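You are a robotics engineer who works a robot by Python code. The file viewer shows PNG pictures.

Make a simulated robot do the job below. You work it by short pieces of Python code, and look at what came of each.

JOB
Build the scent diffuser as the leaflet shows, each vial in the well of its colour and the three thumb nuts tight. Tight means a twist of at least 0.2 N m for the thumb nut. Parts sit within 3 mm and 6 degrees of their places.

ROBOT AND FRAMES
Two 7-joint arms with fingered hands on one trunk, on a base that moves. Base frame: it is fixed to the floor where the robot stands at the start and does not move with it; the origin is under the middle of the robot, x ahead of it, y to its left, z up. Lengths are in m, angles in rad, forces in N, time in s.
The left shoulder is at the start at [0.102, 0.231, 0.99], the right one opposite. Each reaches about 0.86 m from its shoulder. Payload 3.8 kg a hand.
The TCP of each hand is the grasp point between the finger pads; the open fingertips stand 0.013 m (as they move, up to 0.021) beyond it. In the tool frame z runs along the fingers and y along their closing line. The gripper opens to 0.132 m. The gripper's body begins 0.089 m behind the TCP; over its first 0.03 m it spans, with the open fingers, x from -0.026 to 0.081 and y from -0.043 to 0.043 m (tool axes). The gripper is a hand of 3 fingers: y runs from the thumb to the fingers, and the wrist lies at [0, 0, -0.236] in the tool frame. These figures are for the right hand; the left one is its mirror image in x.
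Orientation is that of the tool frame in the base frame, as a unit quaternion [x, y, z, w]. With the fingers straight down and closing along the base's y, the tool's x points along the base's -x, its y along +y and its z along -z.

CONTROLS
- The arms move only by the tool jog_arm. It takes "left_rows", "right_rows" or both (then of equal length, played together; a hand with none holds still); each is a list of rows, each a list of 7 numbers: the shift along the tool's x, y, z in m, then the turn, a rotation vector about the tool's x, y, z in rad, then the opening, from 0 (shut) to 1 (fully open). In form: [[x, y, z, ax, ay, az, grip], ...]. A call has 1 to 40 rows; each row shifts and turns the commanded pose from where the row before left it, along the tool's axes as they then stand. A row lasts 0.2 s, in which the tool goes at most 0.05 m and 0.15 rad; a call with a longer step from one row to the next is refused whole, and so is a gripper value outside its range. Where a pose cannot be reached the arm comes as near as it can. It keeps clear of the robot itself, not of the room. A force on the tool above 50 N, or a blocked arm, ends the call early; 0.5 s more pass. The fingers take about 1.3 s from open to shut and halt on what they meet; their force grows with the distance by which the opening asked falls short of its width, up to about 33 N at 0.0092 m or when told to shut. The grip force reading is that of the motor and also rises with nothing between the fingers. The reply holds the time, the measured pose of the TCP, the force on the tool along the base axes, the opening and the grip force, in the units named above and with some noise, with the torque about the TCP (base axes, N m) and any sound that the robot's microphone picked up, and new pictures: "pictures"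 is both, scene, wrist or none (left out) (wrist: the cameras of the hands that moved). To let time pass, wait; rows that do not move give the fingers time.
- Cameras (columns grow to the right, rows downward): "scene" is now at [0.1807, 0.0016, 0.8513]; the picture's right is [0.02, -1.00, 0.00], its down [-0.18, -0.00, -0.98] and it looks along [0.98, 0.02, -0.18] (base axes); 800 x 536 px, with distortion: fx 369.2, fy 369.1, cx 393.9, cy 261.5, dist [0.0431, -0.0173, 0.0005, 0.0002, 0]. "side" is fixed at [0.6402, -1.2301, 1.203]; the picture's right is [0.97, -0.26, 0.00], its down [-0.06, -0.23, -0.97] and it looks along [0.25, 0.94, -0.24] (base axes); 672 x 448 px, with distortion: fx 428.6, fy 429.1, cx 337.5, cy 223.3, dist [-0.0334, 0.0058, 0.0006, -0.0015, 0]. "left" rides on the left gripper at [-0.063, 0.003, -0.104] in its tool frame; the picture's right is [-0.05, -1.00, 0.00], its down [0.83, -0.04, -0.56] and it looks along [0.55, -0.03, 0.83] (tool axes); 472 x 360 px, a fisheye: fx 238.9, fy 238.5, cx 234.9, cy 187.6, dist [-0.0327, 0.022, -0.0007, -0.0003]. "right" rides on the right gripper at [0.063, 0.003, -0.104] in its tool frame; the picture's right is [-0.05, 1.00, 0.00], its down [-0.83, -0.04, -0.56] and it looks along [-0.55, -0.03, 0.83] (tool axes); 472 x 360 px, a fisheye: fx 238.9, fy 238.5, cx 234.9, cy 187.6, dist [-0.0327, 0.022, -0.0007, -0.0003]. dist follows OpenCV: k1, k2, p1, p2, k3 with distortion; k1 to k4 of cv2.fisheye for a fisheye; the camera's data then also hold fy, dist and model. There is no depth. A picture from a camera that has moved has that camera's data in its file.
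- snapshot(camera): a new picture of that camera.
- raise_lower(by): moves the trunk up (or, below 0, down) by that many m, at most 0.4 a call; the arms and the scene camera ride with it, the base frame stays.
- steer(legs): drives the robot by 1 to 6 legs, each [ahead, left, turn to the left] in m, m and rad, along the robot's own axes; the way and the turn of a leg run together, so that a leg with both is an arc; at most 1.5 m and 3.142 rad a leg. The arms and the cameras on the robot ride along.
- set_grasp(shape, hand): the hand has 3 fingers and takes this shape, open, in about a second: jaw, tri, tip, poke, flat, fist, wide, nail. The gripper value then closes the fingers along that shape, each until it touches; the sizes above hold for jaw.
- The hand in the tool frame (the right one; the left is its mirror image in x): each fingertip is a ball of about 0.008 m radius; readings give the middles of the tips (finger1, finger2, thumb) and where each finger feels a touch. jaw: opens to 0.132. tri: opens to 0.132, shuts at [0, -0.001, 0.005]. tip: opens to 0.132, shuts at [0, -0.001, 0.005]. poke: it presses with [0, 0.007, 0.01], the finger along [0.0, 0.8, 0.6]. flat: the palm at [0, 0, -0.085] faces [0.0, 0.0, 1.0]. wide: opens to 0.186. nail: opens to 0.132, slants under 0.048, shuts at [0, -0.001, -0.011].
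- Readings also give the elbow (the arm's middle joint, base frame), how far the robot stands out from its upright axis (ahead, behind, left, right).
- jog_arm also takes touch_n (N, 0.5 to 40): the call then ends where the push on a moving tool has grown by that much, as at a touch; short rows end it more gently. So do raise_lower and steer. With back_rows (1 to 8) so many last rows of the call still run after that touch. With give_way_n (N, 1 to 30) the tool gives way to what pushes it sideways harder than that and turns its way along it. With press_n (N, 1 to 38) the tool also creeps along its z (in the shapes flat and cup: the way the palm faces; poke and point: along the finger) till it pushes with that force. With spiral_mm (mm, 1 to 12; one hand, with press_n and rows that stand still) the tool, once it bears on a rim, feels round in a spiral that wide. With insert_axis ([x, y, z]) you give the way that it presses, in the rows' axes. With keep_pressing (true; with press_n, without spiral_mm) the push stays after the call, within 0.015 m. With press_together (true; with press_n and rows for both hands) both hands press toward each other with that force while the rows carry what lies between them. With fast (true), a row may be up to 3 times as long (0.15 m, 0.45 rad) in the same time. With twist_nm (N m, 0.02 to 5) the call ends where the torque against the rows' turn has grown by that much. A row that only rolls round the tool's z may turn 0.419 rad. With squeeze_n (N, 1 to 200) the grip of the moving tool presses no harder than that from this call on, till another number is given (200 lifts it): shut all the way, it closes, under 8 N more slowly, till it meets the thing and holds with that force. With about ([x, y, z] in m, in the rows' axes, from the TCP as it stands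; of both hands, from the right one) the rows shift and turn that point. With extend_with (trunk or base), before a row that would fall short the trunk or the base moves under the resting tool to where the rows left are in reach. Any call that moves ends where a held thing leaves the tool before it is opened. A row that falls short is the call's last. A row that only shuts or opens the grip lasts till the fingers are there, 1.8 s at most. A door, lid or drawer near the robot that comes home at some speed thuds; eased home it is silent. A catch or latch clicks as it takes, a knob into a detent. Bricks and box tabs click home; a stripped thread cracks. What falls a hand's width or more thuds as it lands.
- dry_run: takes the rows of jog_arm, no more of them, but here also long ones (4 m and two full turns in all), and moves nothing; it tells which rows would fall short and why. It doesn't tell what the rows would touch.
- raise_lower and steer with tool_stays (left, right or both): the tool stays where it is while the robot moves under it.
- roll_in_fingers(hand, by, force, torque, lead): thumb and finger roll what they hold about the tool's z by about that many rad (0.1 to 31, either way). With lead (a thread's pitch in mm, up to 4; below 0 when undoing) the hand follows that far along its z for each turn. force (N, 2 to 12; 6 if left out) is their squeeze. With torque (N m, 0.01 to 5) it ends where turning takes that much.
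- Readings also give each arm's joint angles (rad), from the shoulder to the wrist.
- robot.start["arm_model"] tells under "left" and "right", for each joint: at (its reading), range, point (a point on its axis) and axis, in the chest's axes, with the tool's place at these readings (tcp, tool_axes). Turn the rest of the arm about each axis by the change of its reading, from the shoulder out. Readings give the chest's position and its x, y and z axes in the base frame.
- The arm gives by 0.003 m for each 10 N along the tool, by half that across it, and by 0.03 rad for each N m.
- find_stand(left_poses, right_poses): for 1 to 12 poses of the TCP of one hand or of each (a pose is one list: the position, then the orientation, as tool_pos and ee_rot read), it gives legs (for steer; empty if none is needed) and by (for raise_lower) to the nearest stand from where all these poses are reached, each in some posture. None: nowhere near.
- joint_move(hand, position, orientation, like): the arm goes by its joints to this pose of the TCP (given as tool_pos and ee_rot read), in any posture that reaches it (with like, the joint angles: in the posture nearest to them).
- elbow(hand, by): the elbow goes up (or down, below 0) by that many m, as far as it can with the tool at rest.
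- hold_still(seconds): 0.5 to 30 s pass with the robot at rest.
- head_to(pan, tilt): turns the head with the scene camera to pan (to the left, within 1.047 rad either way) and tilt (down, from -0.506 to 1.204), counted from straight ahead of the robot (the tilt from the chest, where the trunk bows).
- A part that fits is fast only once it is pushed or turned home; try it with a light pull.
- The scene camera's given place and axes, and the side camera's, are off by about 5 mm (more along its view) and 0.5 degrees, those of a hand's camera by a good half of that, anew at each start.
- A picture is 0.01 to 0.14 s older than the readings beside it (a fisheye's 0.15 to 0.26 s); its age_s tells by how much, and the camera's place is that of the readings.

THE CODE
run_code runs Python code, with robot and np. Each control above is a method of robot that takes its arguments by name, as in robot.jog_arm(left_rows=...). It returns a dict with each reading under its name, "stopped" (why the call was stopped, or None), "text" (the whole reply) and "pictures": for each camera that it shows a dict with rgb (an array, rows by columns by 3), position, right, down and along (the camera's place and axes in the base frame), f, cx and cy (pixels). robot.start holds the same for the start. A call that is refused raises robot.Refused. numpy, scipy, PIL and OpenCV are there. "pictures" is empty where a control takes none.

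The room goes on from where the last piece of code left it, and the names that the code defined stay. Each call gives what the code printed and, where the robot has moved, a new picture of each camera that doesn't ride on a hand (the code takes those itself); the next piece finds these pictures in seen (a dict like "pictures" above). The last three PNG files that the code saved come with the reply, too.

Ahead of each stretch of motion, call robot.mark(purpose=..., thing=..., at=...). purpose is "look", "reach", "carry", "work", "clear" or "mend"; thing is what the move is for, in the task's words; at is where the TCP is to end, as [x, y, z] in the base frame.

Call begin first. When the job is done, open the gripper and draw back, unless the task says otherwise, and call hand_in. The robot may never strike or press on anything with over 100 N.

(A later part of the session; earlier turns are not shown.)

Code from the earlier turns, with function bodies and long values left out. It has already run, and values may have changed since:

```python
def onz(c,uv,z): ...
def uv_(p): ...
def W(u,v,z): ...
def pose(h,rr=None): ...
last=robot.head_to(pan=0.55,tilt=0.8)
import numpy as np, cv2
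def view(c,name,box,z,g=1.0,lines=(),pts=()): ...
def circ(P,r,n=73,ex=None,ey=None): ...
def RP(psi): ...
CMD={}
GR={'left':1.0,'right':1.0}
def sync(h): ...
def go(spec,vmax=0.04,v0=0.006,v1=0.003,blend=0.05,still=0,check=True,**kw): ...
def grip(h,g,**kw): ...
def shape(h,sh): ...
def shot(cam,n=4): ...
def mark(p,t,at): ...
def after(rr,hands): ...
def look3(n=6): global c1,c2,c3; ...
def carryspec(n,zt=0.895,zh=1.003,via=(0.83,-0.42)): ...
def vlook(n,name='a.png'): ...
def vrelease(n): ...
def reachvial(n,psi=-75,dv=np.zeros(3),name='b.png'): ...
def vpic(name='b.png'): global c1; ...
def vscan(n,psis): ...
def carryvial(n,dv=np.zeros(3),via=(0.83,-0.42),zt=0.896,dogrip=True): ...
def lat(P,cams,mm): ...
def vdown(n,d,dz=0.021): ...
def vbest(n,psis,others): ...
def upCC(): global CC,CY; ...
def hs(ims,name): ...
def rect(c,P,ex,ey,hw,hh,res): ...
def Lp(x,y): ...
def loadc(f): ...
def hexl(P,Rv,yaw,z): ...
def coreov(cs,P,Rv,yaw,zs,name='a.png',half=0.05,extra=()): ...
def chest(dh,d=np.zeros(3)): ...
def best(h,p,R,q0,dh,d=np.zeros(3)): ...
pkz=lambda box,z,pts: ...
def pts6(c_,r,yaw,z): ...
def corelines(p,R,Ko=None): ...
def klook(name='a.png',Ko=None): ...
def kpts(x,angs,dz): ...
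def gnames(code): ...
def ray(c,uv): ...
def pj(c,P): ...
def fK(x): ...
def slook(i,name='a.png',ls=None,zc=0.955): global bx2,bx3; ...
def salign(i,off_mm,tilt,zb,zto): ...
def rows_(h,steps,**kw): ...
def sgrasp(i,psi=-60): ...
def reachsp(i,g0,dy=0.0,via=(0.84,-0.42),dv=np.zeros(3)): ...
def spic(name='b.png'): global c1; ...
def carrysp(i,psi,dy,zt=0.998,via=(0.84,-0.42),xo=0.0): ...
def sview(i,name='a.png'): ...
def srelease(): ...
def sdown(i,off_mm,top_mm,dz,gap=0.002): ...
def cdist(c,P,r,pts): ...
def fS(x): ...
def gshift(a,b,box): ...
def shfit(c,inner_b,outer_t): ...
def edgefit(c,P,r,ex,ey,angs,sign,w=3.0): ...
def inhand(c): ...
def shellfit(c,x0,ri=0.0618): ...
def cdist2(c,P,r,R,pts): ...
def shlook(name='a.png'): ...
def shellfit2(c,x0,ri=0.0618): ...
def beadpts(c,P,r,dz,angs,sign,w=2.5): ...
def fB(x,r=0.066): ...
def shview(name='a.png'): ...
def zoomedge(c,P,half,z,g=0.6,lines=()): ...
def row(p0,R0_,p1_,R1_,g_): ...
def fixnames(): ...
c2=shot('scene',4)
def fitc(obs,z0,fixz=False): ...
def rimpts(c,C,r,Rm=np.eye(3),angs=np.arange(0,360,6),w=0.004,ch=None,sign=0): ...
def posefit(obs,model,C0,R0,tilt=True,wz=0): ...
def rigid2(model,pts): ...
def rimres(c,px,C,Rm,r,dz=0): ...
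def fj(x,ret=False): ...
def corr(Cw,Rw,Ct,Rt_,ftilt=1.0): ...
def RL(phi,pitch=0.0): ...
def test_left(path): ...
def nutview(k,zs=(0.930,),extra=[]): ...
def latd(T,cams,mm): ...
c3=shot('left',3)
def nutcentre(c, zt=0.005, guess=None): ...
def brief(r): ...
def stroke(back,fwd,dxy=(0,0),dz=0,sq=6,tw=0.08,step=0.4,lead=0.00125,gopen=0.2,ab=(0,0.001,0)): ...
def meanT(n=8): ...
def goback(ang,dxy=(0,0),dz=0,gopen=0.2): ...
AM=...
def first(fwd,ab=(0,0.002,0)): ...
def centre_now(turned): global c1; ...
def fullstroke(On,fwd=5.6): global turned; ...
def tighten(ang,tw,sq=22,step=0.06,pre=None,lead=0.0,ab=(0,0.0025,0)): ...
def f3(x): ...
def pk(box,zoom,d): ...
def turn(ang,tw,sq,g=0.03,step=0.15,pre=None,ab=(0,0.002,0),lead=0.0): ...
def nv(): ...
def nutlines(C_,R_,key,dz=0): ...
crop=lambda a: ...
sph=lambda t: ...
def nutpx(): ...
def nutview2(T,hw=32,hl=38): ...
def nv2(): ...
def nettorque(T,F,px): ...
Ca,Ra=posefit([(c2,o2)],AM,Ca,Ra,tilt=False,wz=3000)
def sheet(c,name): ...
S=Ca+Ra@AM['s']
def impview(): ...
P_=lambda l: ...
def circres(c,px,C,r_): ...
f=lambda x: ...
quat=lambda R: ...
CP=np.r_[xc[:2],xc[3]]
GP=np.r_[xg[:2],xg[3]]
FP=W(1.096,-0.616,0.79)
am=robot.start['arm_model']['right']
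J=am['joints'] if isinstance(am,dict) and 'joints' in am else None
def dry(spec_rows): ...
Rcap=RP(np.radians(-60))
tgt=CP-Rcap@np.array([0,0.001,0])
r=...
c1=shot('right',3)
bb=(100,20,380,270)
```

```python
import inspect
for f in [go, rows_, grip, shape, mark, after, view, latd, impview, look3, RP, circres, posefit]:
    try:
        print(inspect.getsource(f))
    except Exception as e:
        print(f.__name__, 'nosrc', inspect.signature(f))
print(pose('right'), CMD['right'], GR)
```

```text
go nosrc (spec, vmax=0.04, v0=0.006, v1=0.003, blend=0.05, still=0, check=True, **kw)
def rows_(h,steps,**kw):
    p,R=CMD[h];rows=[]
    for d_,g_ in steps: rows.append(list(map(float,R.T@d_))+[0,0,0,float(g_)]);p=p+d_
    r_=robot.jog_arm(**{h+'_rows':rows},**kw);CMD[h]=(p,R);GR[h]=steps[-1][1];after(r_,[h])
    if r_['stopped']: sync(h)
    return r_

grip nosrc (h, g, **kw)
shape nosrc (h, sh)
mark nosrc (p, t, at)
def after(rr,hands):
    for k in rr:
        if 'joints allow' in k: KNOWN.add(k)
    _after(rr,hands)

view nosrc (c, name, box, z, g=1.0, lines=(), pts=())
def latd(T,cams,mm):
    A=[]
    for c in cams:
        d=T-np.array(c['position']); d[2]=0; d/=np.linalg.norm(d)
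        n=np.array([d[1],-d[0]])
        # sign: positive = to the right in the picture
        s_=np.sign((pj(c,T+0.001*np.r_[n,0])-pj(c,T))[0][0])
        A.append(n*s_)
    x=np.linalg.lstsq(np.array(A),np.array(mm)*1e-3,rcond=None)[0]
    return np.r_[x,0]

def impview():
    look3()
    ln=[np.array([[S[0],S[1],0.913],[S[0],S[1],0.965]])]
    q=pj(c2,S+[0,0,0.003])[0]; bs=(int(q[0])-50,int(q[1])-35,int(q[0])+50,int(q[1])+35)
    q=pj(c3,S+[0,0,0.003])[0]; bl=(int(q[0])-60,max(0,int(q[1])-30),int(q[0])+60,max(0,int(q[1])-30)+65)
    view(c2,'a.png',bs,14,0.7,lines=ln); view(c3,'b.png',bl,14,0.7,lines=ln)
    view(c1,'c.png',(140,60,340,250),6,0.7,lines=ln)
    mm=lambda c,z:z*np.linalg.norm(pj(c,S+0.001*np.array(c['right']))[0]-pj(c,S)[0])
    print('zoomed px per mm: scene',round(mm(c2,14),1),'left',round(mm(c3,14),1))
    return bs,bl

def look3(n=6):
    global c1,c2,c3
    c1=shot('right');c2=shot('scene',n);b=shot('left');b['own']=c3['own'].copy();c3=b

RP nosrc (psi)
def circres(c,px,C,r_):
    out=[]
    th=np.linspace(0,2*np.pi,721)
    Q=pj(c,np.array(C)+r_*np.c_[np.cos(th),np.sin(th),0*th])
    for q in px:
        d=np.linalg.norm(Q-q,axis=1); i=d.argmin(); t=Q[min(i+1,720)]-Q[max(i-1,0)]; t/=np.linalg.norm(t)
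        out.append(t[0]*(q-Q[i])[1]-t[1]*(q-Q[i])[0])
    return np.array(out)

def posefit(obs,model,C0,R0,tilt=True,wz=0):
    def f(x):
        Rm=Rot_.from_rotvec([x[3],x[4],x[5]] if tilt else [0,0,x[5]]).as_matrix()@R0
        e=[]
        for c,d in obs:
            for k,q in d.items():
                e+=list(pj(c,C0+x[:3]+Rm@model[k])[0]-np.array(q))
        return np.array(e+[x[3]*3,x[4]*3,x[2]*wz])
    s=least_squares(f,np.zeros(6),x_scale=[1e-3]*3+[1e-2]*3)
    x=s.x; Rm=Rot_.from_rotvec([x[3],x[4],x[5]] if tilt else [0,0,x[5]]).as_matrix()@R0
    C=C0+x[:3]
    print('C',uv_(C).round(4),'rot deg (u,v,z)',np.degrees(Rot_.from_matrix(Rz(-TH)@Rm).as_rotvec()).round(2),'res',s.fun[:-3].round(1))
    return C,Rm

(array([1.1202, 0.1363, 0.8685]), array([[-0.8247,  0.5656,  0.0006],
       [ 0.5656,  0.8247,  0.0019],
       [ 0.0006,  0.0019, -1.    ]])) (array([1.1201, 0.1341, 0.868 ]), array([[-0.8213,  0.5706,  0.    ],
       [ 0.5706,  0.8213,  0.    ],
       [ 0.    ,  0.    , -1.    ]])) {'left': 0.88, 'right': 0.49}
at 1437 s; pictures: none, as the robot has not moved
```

```python
look3()
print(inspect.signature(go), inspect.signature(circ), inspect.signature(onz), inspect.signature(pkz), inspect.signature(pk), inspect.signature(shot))
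ln=[circ(CP,0.0683),circ(CP+[0,0,0.0156],0.0264)]
view(c1,'a.png',(0,0,472,360),3,0.8,lines=ln)
view(c2,'b.png',(0,0,800,536),2,0.8,lines=ln)
view(c3,'c.png',(0,0,472,360),3,0.8)
print(last.keys())
print(last['text'] if 'text' in last else '')
```

```text
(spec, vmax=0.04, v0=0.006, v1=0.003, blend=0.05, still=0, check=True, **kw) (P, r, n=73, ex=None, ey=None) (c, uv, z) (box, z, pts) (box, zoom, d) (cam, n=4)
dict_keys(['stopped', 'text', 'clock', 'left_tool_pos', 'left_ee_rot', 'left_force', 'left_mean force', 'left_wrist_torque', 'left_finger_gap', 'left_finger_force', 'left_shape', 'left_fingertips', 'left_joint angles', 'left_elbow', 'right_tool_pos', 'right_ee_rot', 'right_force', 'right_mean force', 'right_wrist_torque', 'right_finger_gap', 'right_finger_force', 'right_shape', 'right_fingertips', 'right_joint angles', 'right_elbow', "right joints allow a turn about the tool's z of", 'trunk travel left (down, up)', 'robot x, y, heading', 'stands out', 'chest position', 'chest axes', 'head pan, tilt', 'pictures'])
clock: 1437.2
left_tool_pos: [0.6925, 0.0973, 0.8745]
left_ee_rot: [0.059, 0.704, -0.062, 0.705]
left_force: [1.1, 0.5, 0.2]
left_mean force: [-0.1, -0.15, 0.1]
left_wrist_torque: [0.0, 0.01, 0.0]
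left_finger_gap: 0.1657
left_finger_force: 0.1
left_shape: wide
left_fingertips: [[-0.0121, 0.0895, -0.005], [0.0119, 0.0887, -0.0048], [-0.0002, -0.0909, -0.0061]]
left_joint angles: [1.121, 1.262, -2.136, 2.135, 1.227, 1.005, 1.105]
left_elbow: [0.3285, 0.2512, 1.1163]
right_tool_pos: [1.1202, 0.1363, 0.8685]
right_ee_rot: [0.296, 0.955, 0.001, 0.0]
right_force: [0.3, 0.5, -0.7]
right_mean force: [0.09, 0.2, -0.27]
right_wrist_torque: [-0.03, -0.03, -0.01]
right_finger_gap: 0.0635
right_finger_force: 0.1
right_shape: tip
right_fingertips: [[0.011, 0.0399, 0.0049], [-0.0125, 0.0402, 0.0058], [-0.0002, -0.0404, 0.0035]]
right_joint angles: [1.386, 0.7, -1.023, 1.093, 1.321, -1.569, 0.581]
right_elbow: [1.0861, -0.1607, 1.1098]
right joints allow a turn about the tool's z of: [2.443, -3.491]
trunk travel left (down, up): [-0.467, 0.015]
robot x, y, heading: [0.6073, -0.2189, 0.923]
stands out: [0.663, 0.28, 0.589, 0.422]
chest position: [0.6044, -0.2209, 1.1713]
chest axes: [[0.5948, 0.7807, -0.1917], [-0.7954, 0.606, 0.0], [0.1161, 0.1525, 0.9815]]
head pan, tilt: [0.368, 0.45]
at 1437 s; pictures: a.png, b.png, c.png
```

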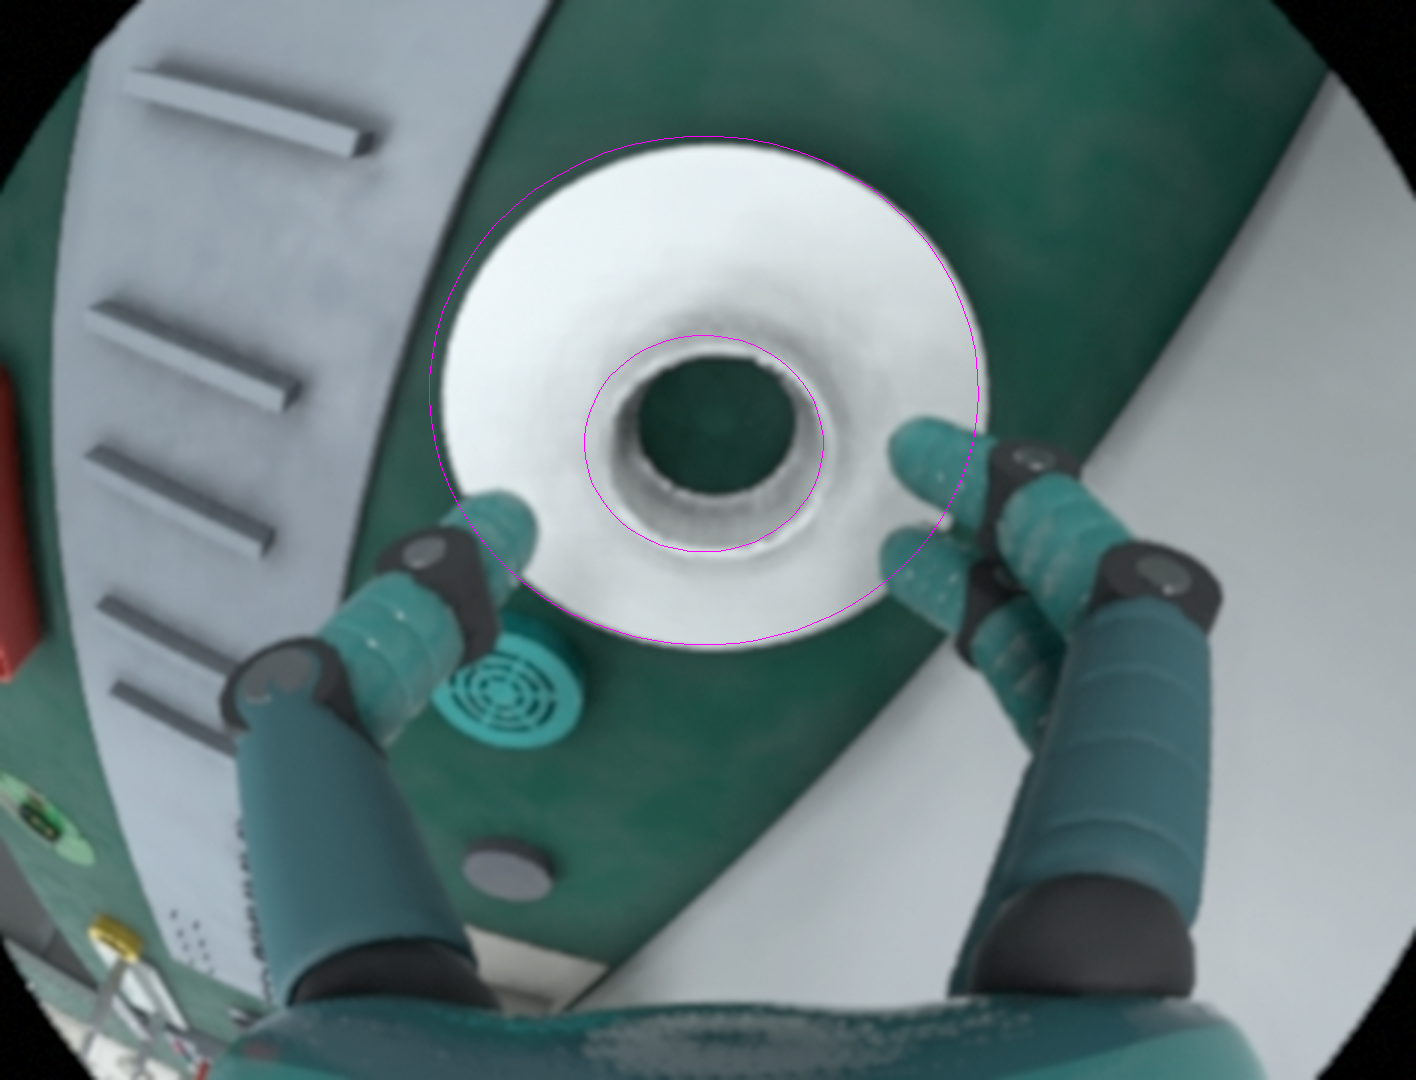

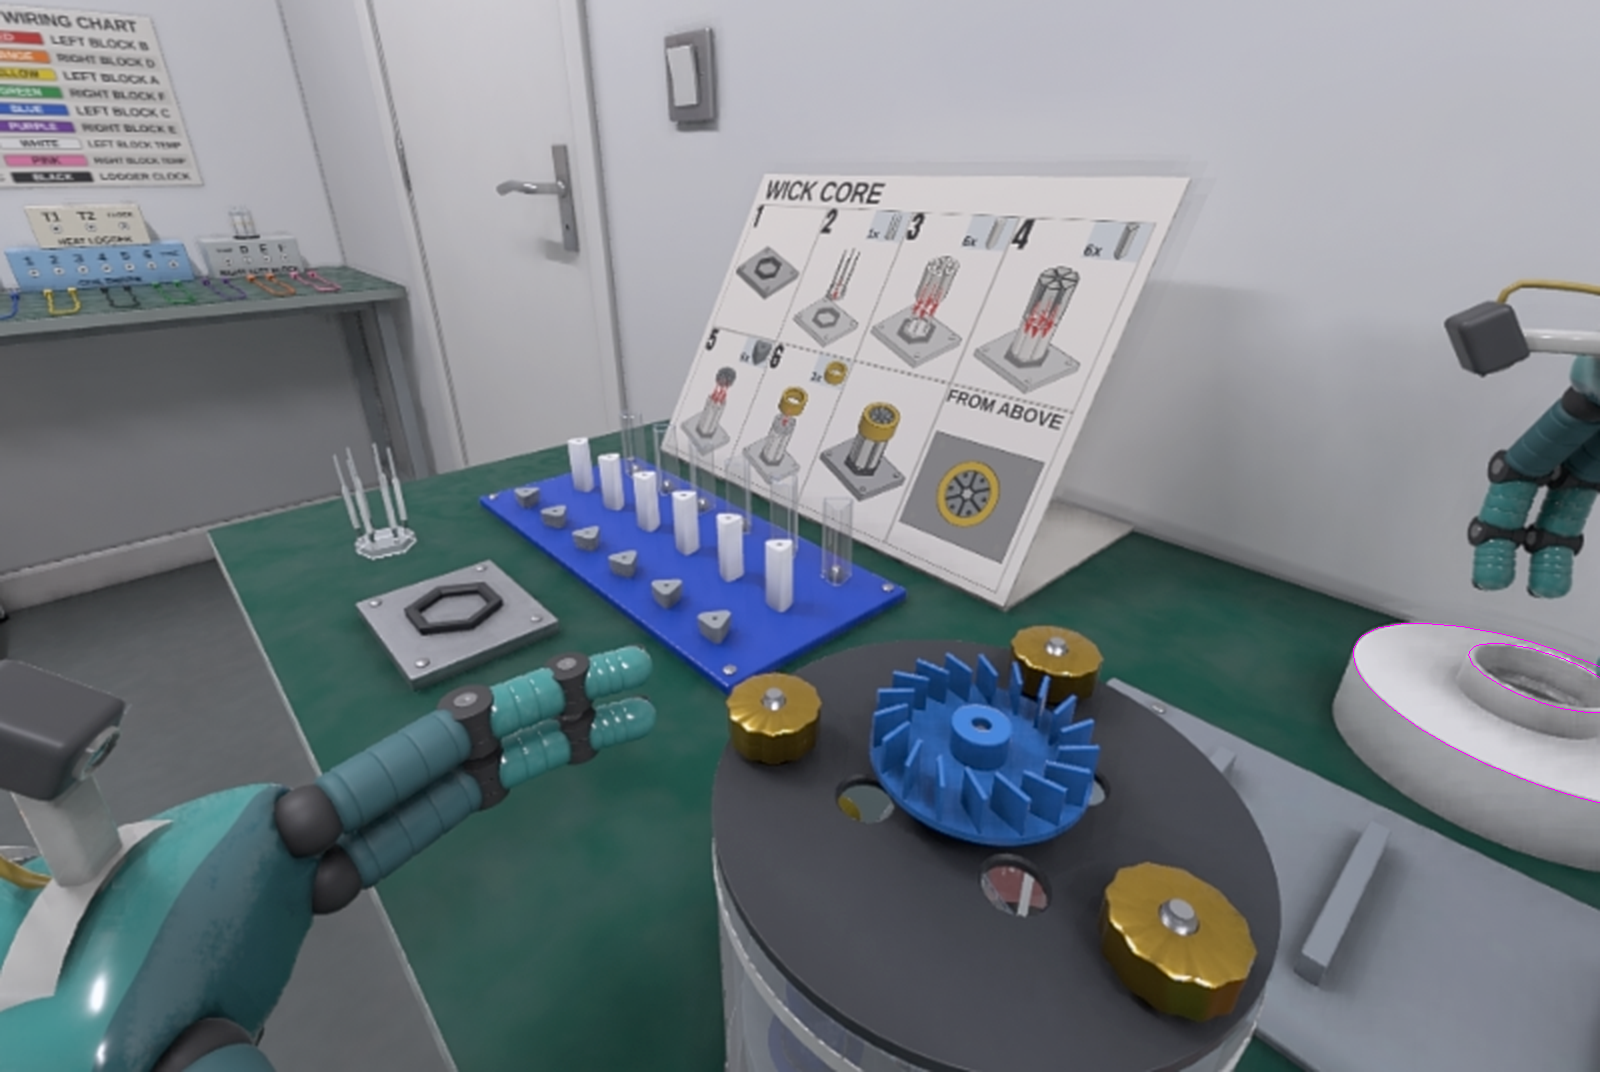

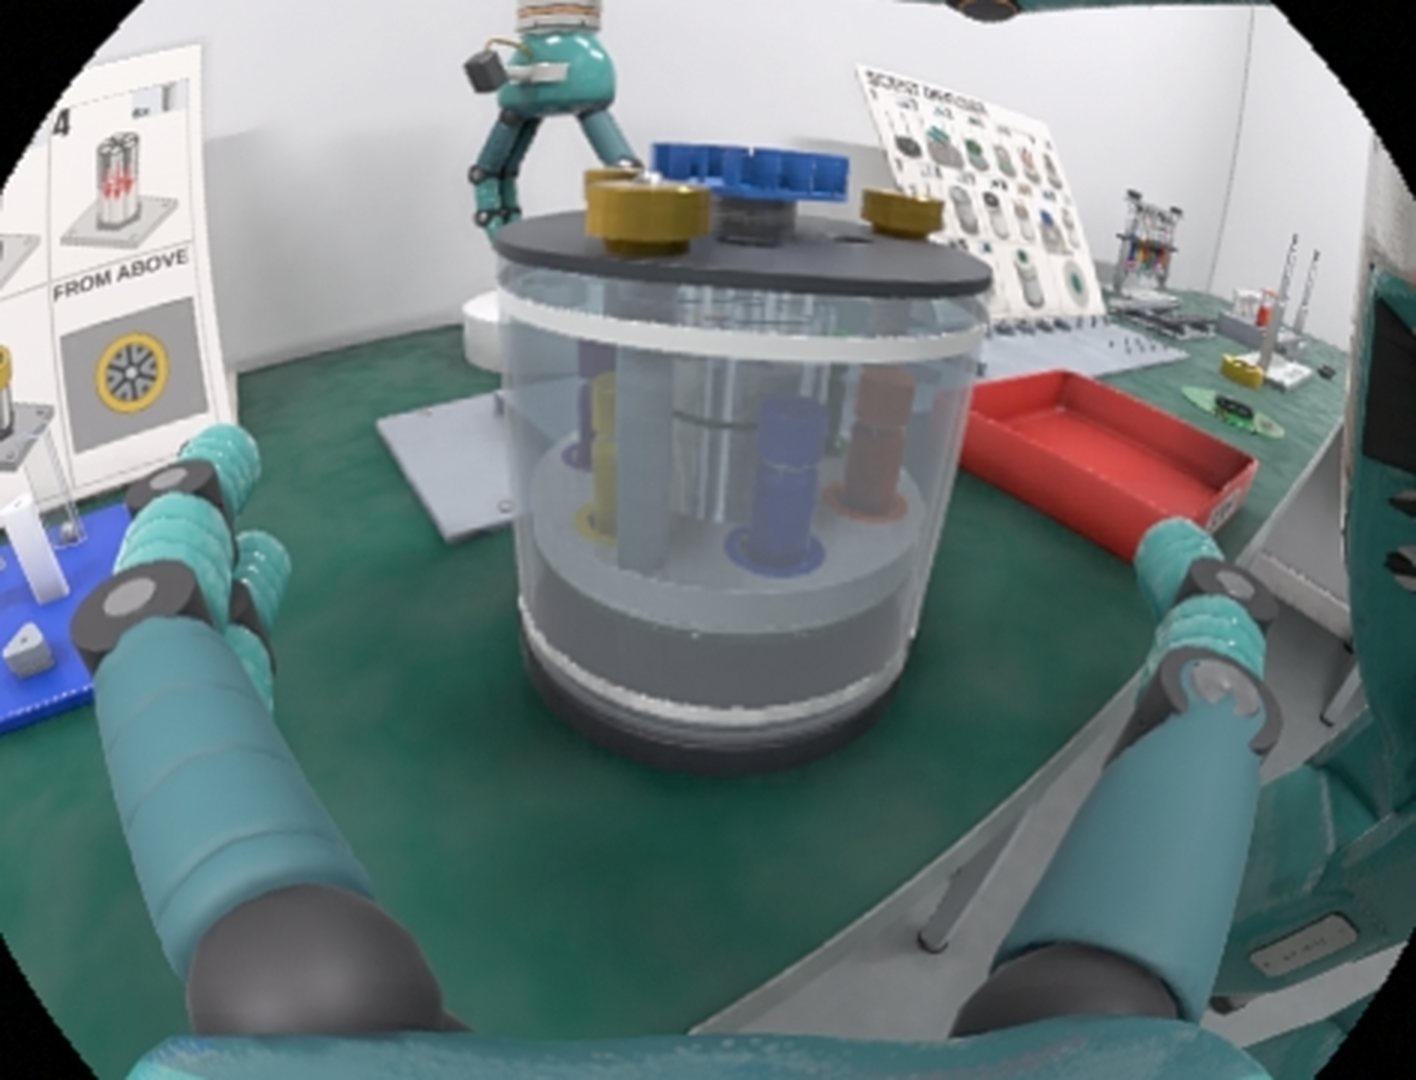

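```python
p,R=pose('right')
# fit cap centre from the outline
pts=np.array([[442,395],[988,400],[715,142],[712,652]])/3.0
from scipy.optimize import least_squares
s=least_squares(lambda x:circres(c1,pts,CP+np.r_[x[0],x[1],0],x[2]),[0,0,0.0683],x_scale=1e-3,diff_step=None,method='lm') if False else None
def f(x):
    Q=pj(c1,circ(CP+np.r_[x[0],x[1],0]*1e-3,x[2]*1e-3,721))
    return np.array([Q[:,0].min(),Q[:,0].max(),Q[:,1].min(),Q[:,1].max()])-np.array([442,988,142,652])/3.0
s=least_squares(f,[0,0,68.3]); print(s.x,s.fun)
CP2=CP+np.r_[s.x[:2]*1e-3,0]
print('cap in tool',(R.T@(CP2-p)).round(4), uv_(CP2).round(4))
```

```text
[ 3.8019  1.2699 68.6299] [-0.4167  0.4224  0.408  -0.5014]
cap in tool [-0.0036  0.0023  0.0512] [ 1.0754 -0.3557  0.8173]
at 1437 s; pictures: none, as the robot has not moved
```

```python
p,R=pose('right')
d=R@np.array([-0.0032,0.0013,0]); d[2]=0
tgt=CMD['right'][0]+d; tgt[2]=0.8335
mark('reach','white cap',tgt)
dz=tgt[2]-CMD['right'][0][2]
steps=[(d/3+np.array([0,0,-0.005]),0.49)]*3
rest=dz+0.015
n=5
steps+=[(np.array([0,0,rest/n]),0.49)]*n+[(np.zeros(3),0.49)]*2
r=rows_('right',steps,touch_n=2.5); brief(r)
look3()
ln=[circ(CP2,0.0683),circ(CP2+[0,0,0.0156],0.0264)]
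view(c1,'a.png',(60,40,420,300),4,0.8,lines=ln)
view(c2,'b.png',(620,220,800,440),5,0.8,lines=ln)
```

```text
right uv [ 1.0738 -0.3564  0.8353] err mm [0.5 1.4 1.8] mrad [ 1. -1.  6.] gap 0.0635 gf 0.0 F [-0.1 -1.3 -0.1] T [0.02 0.01 0.01] q [1.356, 0.675, -1.061, 1.04, 1.314, -1.499, 0.553]
stopped: None | T [0.01, 0.02, 0.01] F [0.4, -1.2, -0.1] z 0.8353 q7 0.553 gap 0.0635 gf 0.0 | left F [-0.3, 0.1, -0.4] T [0.01, 0.01, 0.02] []
at 1439 s; pictures: scene, side, a.png, b.png
```

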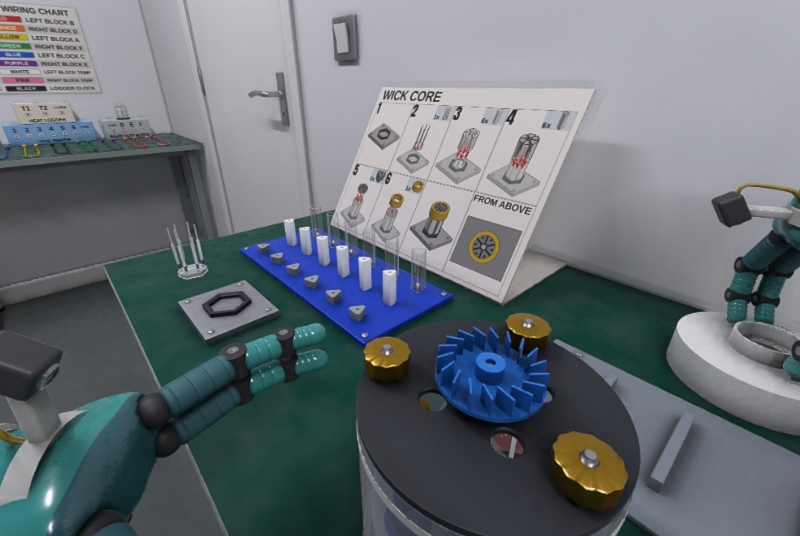

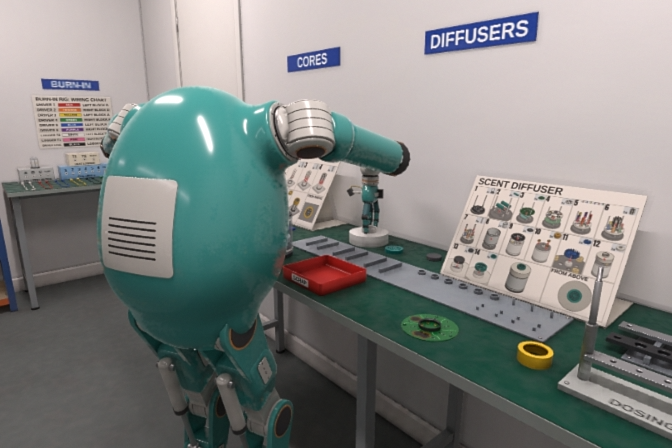

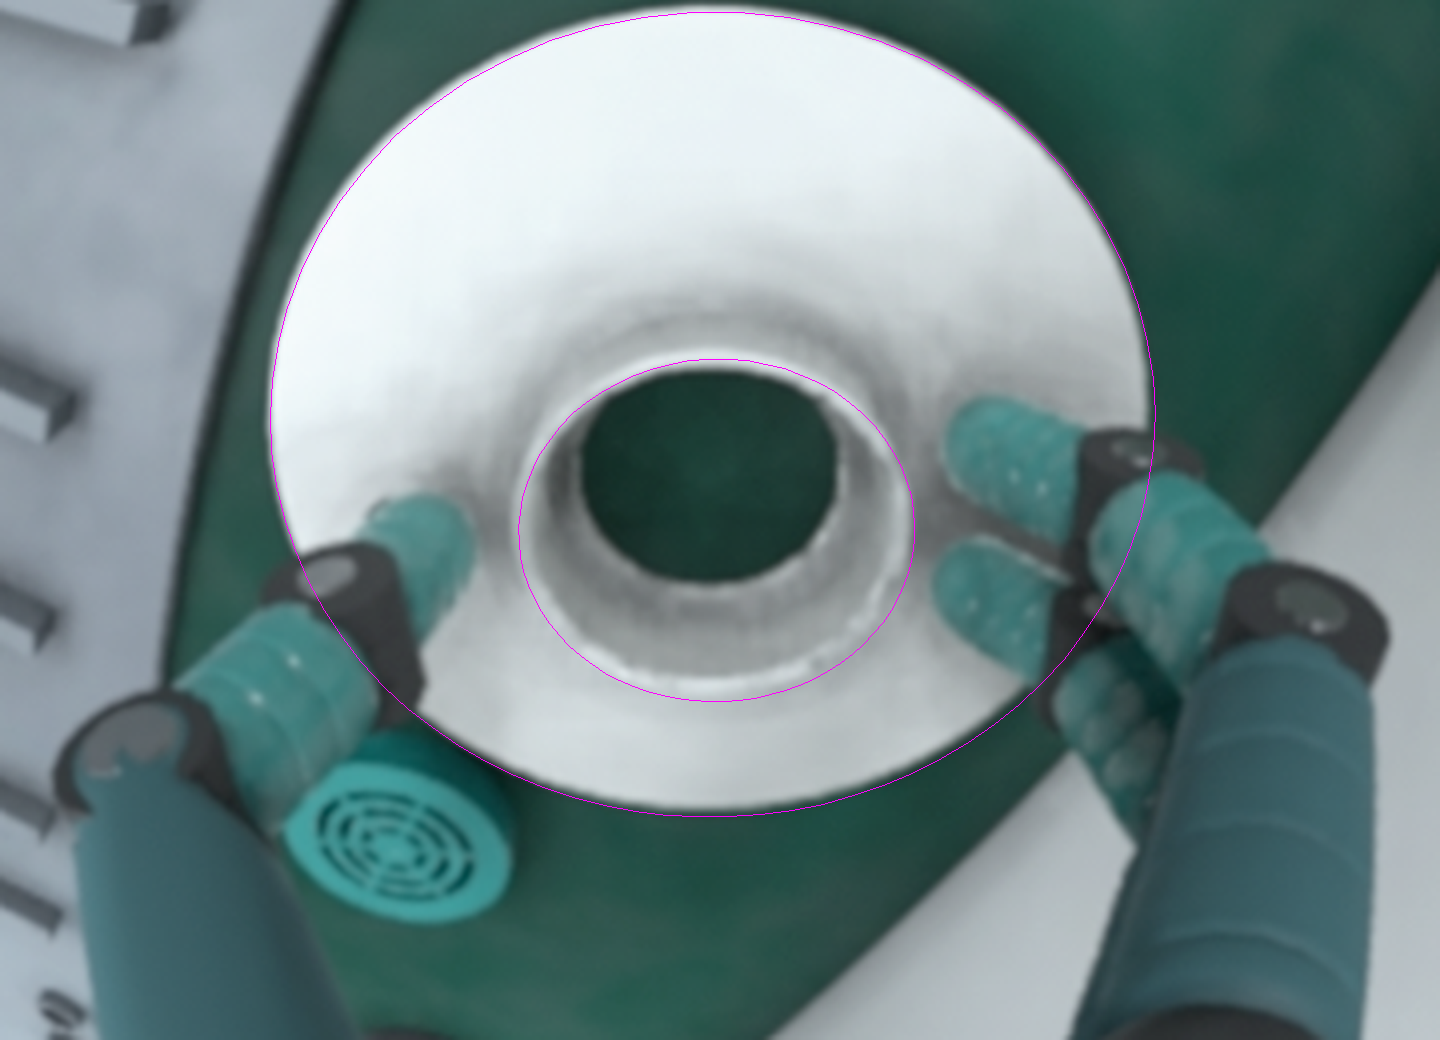

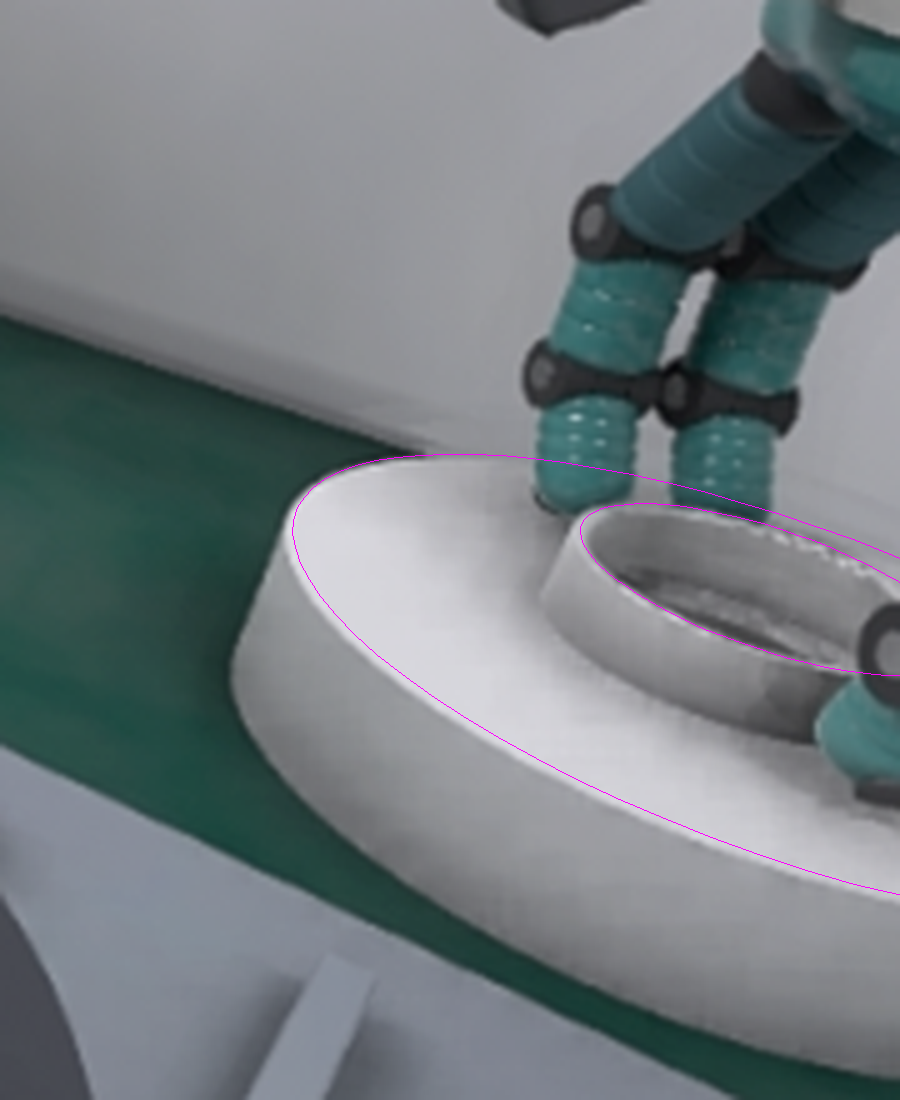

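```python
r=rows_('right',[(np.array([0,0,-0.0012]),0.49)]*4+[(np.zeros(3),0.49)]*2,touch_n=1.5); brief(r)
print(last['right_fingertips'],[ (k,last[k]) for k in last if 'touch' in k])
```

```text
STOPPED: stopped in row 4 (right hand): the force on the tool changed by as much as was asked; the commanded pose now lies on the row's line, as far along as the tool got
  * right_touch : [None, [-0.012, 0.0412, 0.0152], None]
  * stopped in row 4 (right hand) : the force on the tool changed by as much as was asked; the commanded pose now lies on the row's line, as far along as the tool got
right uv [ 1.0735 -0.3573  0.8313] err mm [0.2 0.6 2.6] mrad [ 1. -1.  6.] gap 0.0635 gf 0.0 F [-1.2 -0.3  1. ] T [-0.   -0.01  0.01] q [1.351, 0.672, -1.061, 1.037, 1.311, -1.494, 0.552]
stopped: stopped in row 4 (right hand): the force on the tool changed by as much as was asked; the commanded pose now lies on the row's line, as far along as the tool got | T [0.0, -0.01, 0.01] F [-0.9, -0.8, 1.0] z 0.8313 q7 0.552 gap 0.0635 gf 0.0 | left F [-0.5, 0.5, -0.7] T [-0.01, 0.02, 0.0] []
[[0.011, 0.0399, 0.0049], [-0.0117, 0.0396, 0.0051], [-0.0002, -0.0404, 0.0035]] [('right_touch', [None, [-0.012, 0.0412, 0.0152], None])]
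at 1441 s; pictures: scene, side
```

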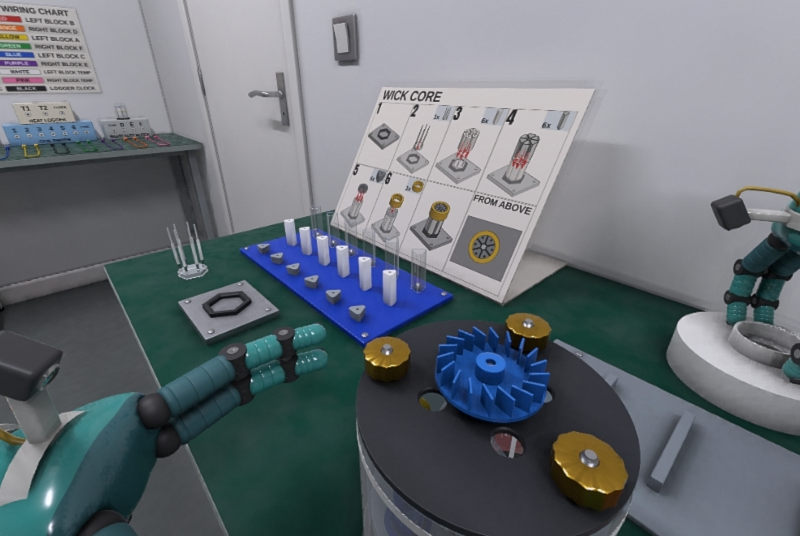

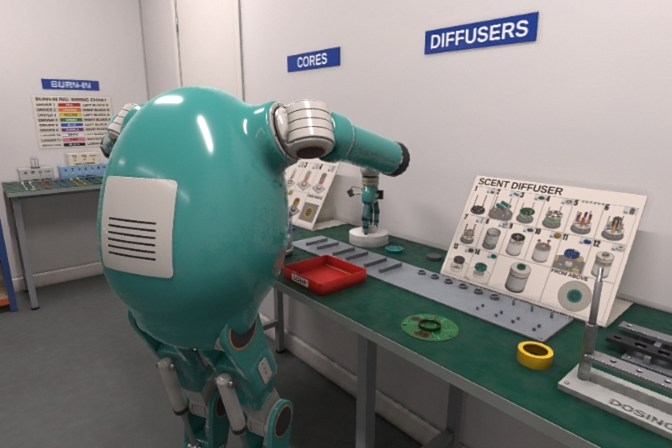

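```python
r=rows_('right',[(np.array([0,0,0.0008]),0.44),(np.zeros(3),0.0),(np.zeros(3),0.0),(np.zeros(3),0.0)],squeeze_n=10); brief(r)
print(last['right_fingertips'],[ (k,last[k]) for k in last if 'touch' in k])
c1=shot('right')
view(c1,'a.png',(60,20,420,300),4,0.8,lines=ln)
```

```text
* right_touch : [[0.0098, 0.0261, 0.0051], [-0.0092, 0.0248, 0.0053], [0.0016, -0.0259, 0.0042]]
right uv [ 1.0743 -0.358   0.8335] err mm [ 0.8 -0.7  1.4] mrad [-0.  3.  0.] gap 0.0469 gf 10.1 F [ 0.3 -1.5  1. ] T [-0.01  0.03  0.03] q [1.353, 0.674, -1.059, 1.038, 1.312, -1.497, 0.552]
stopped: None | T [-0.02, 0.02, 0.03] F [0.9, -1.2, 1.0] z 0.8335 q7 0.552 gap 0.0469 gf 10.1 | left F [0.4, 0.6, 0.0] T [0.0, 0.0, -0.01] []
[[0.0111, 0.0323, 0.005], [-0.0124, 0.0309, 0.0052], [0.0003, -0.0309, 0.0042]] [('right_touch', [[0.0098, 0.0261, 0.0051], [-0.0092, 0.0248, 0.0053], [0.0016, -0.0259, 0.0042]])]
at 1442 s; pictures: scene, side, a.png
```

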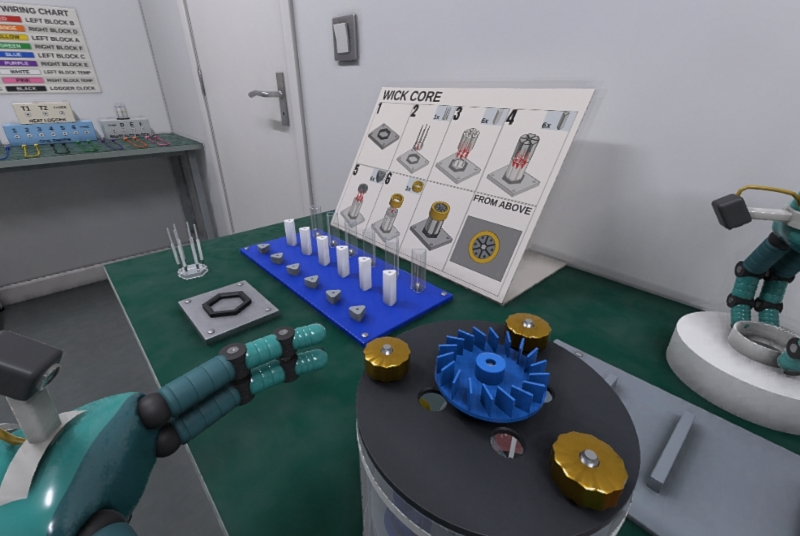

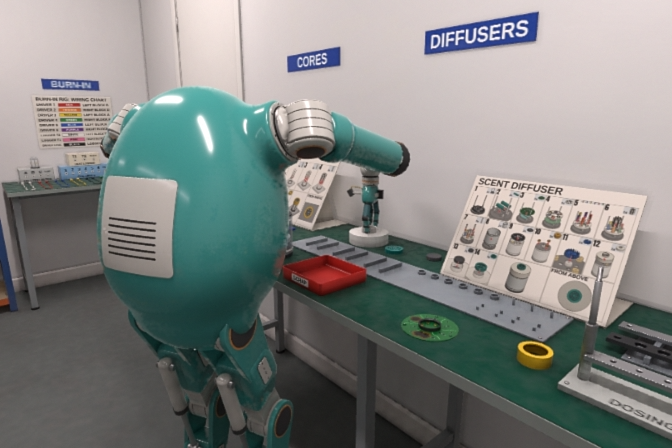

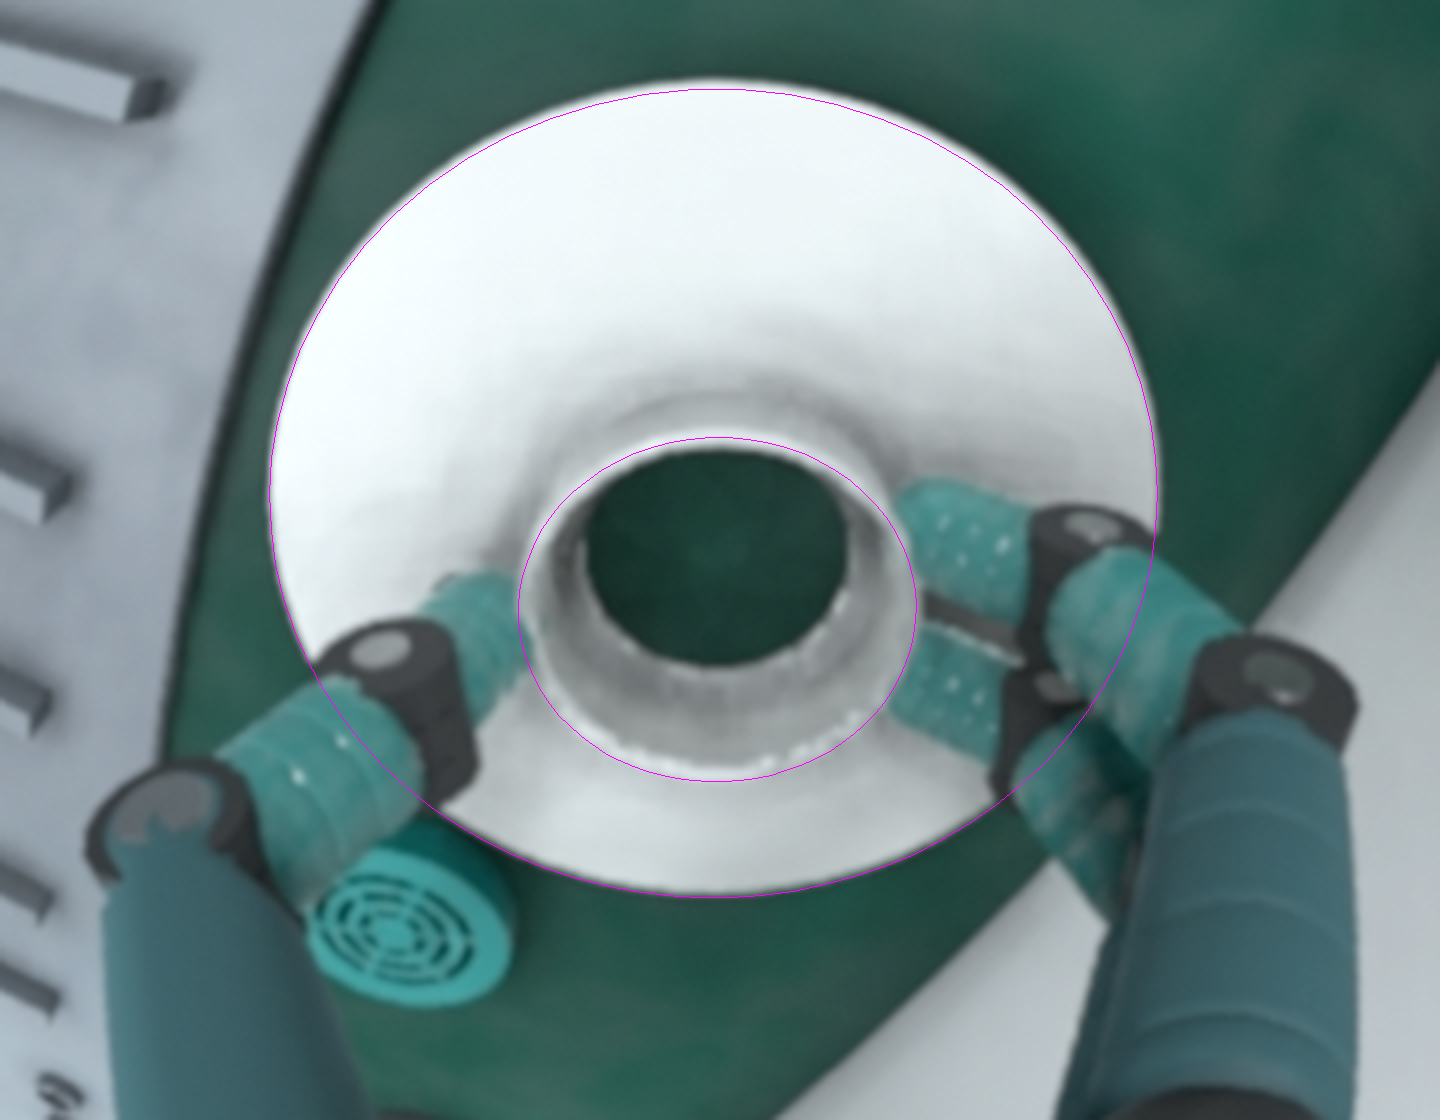

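```python
capT0=dict(c1); pC0,RC0=pose('right')
p0,R0=CMD['right']
offc=np.array([0.001,0.0005,0])
tgt=Ca-R0@offc; tgt[2]=0.992
mark('carry','white cap',tgt)
w1=p0+[0,0,0.03]
w2=p0+0.18*(tgt-p0); w2[2]=0.97
w3=p0+0.55*(tgt-p0); w3[2]=1.015
w4=tgt+[0,0,0.02]
r=go({'right':[(w1,R0,0.0),(w2,R0,0.0),(w3,R0,0.0),(w4,R0,0.0),(tgt,R0,0.0)]},vmax=0.03,v0=0.004,v1=0.003,still=2); brief(r)
print(last['right_fingertips'],[ (k,last[k]) for k in last if 'touch' in k])
look3()
def capview(zb=None):
    p,R=pose('right')
    Cb=p+R@np.array([offc[0],offc[1],0.053]); Ct=p+R@np.array([offc[0],offc[1],0.0174])
    ln=[circ(Ca,0.066),circ(Cb,0.0683),circ(Ct,0.0683)]
    view(c2,'a.png',(300,180,720,536),3,0.8,lines=ln)
    view(c3,'b.png',(130,0,370,150),6,0.8,lines=ln)
    view(c1,'c.png',(60,20,420,300),4,0.8,lines=ln+[circ(S,0.0225)])
capview()
```

```text
* right_touch : [[0.0104, 0.0262, 0.0044], [-0.0103, 0.0256, 0.005], [0.0021, -0.0247, 0.0037]]
right uv [ 0.7384 -0.2609  0.9913] err mm [ 1.1  2.3 -0.7] mrad [0. 0. 0.] gap 0.0463 gf 10.1 F [ 0.4 -0.6  0.3] T [ 0.02 -0.01  0.  ] q [1.691, 0.49, -1.115, 1.894, 1.597, -1.719, 1.698]
stopped: None | T [0.02, 0.0, 0.0] F [0.6, -0.4, 0.3] z 0.9913 q7 1.698 gap 0.0463 gf 10.1 | left F [0.2, -0.1, -0.3] T [0.03, 0.05, 0.01] []
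[[0.0111, 0.0323, 0.005], [-0.0124, 0.0309, 0.0052], [0.0003, -0.0309, 0.0042]] [('right_touch', [[0.0104, 0.0262, 0.0044], [-0.0103, 0.0256, 0.005], [0.0021, -0.0247, 0.0037]])]
at 1446 s; pictures: scene, side, a.png, b.png, c.png
```

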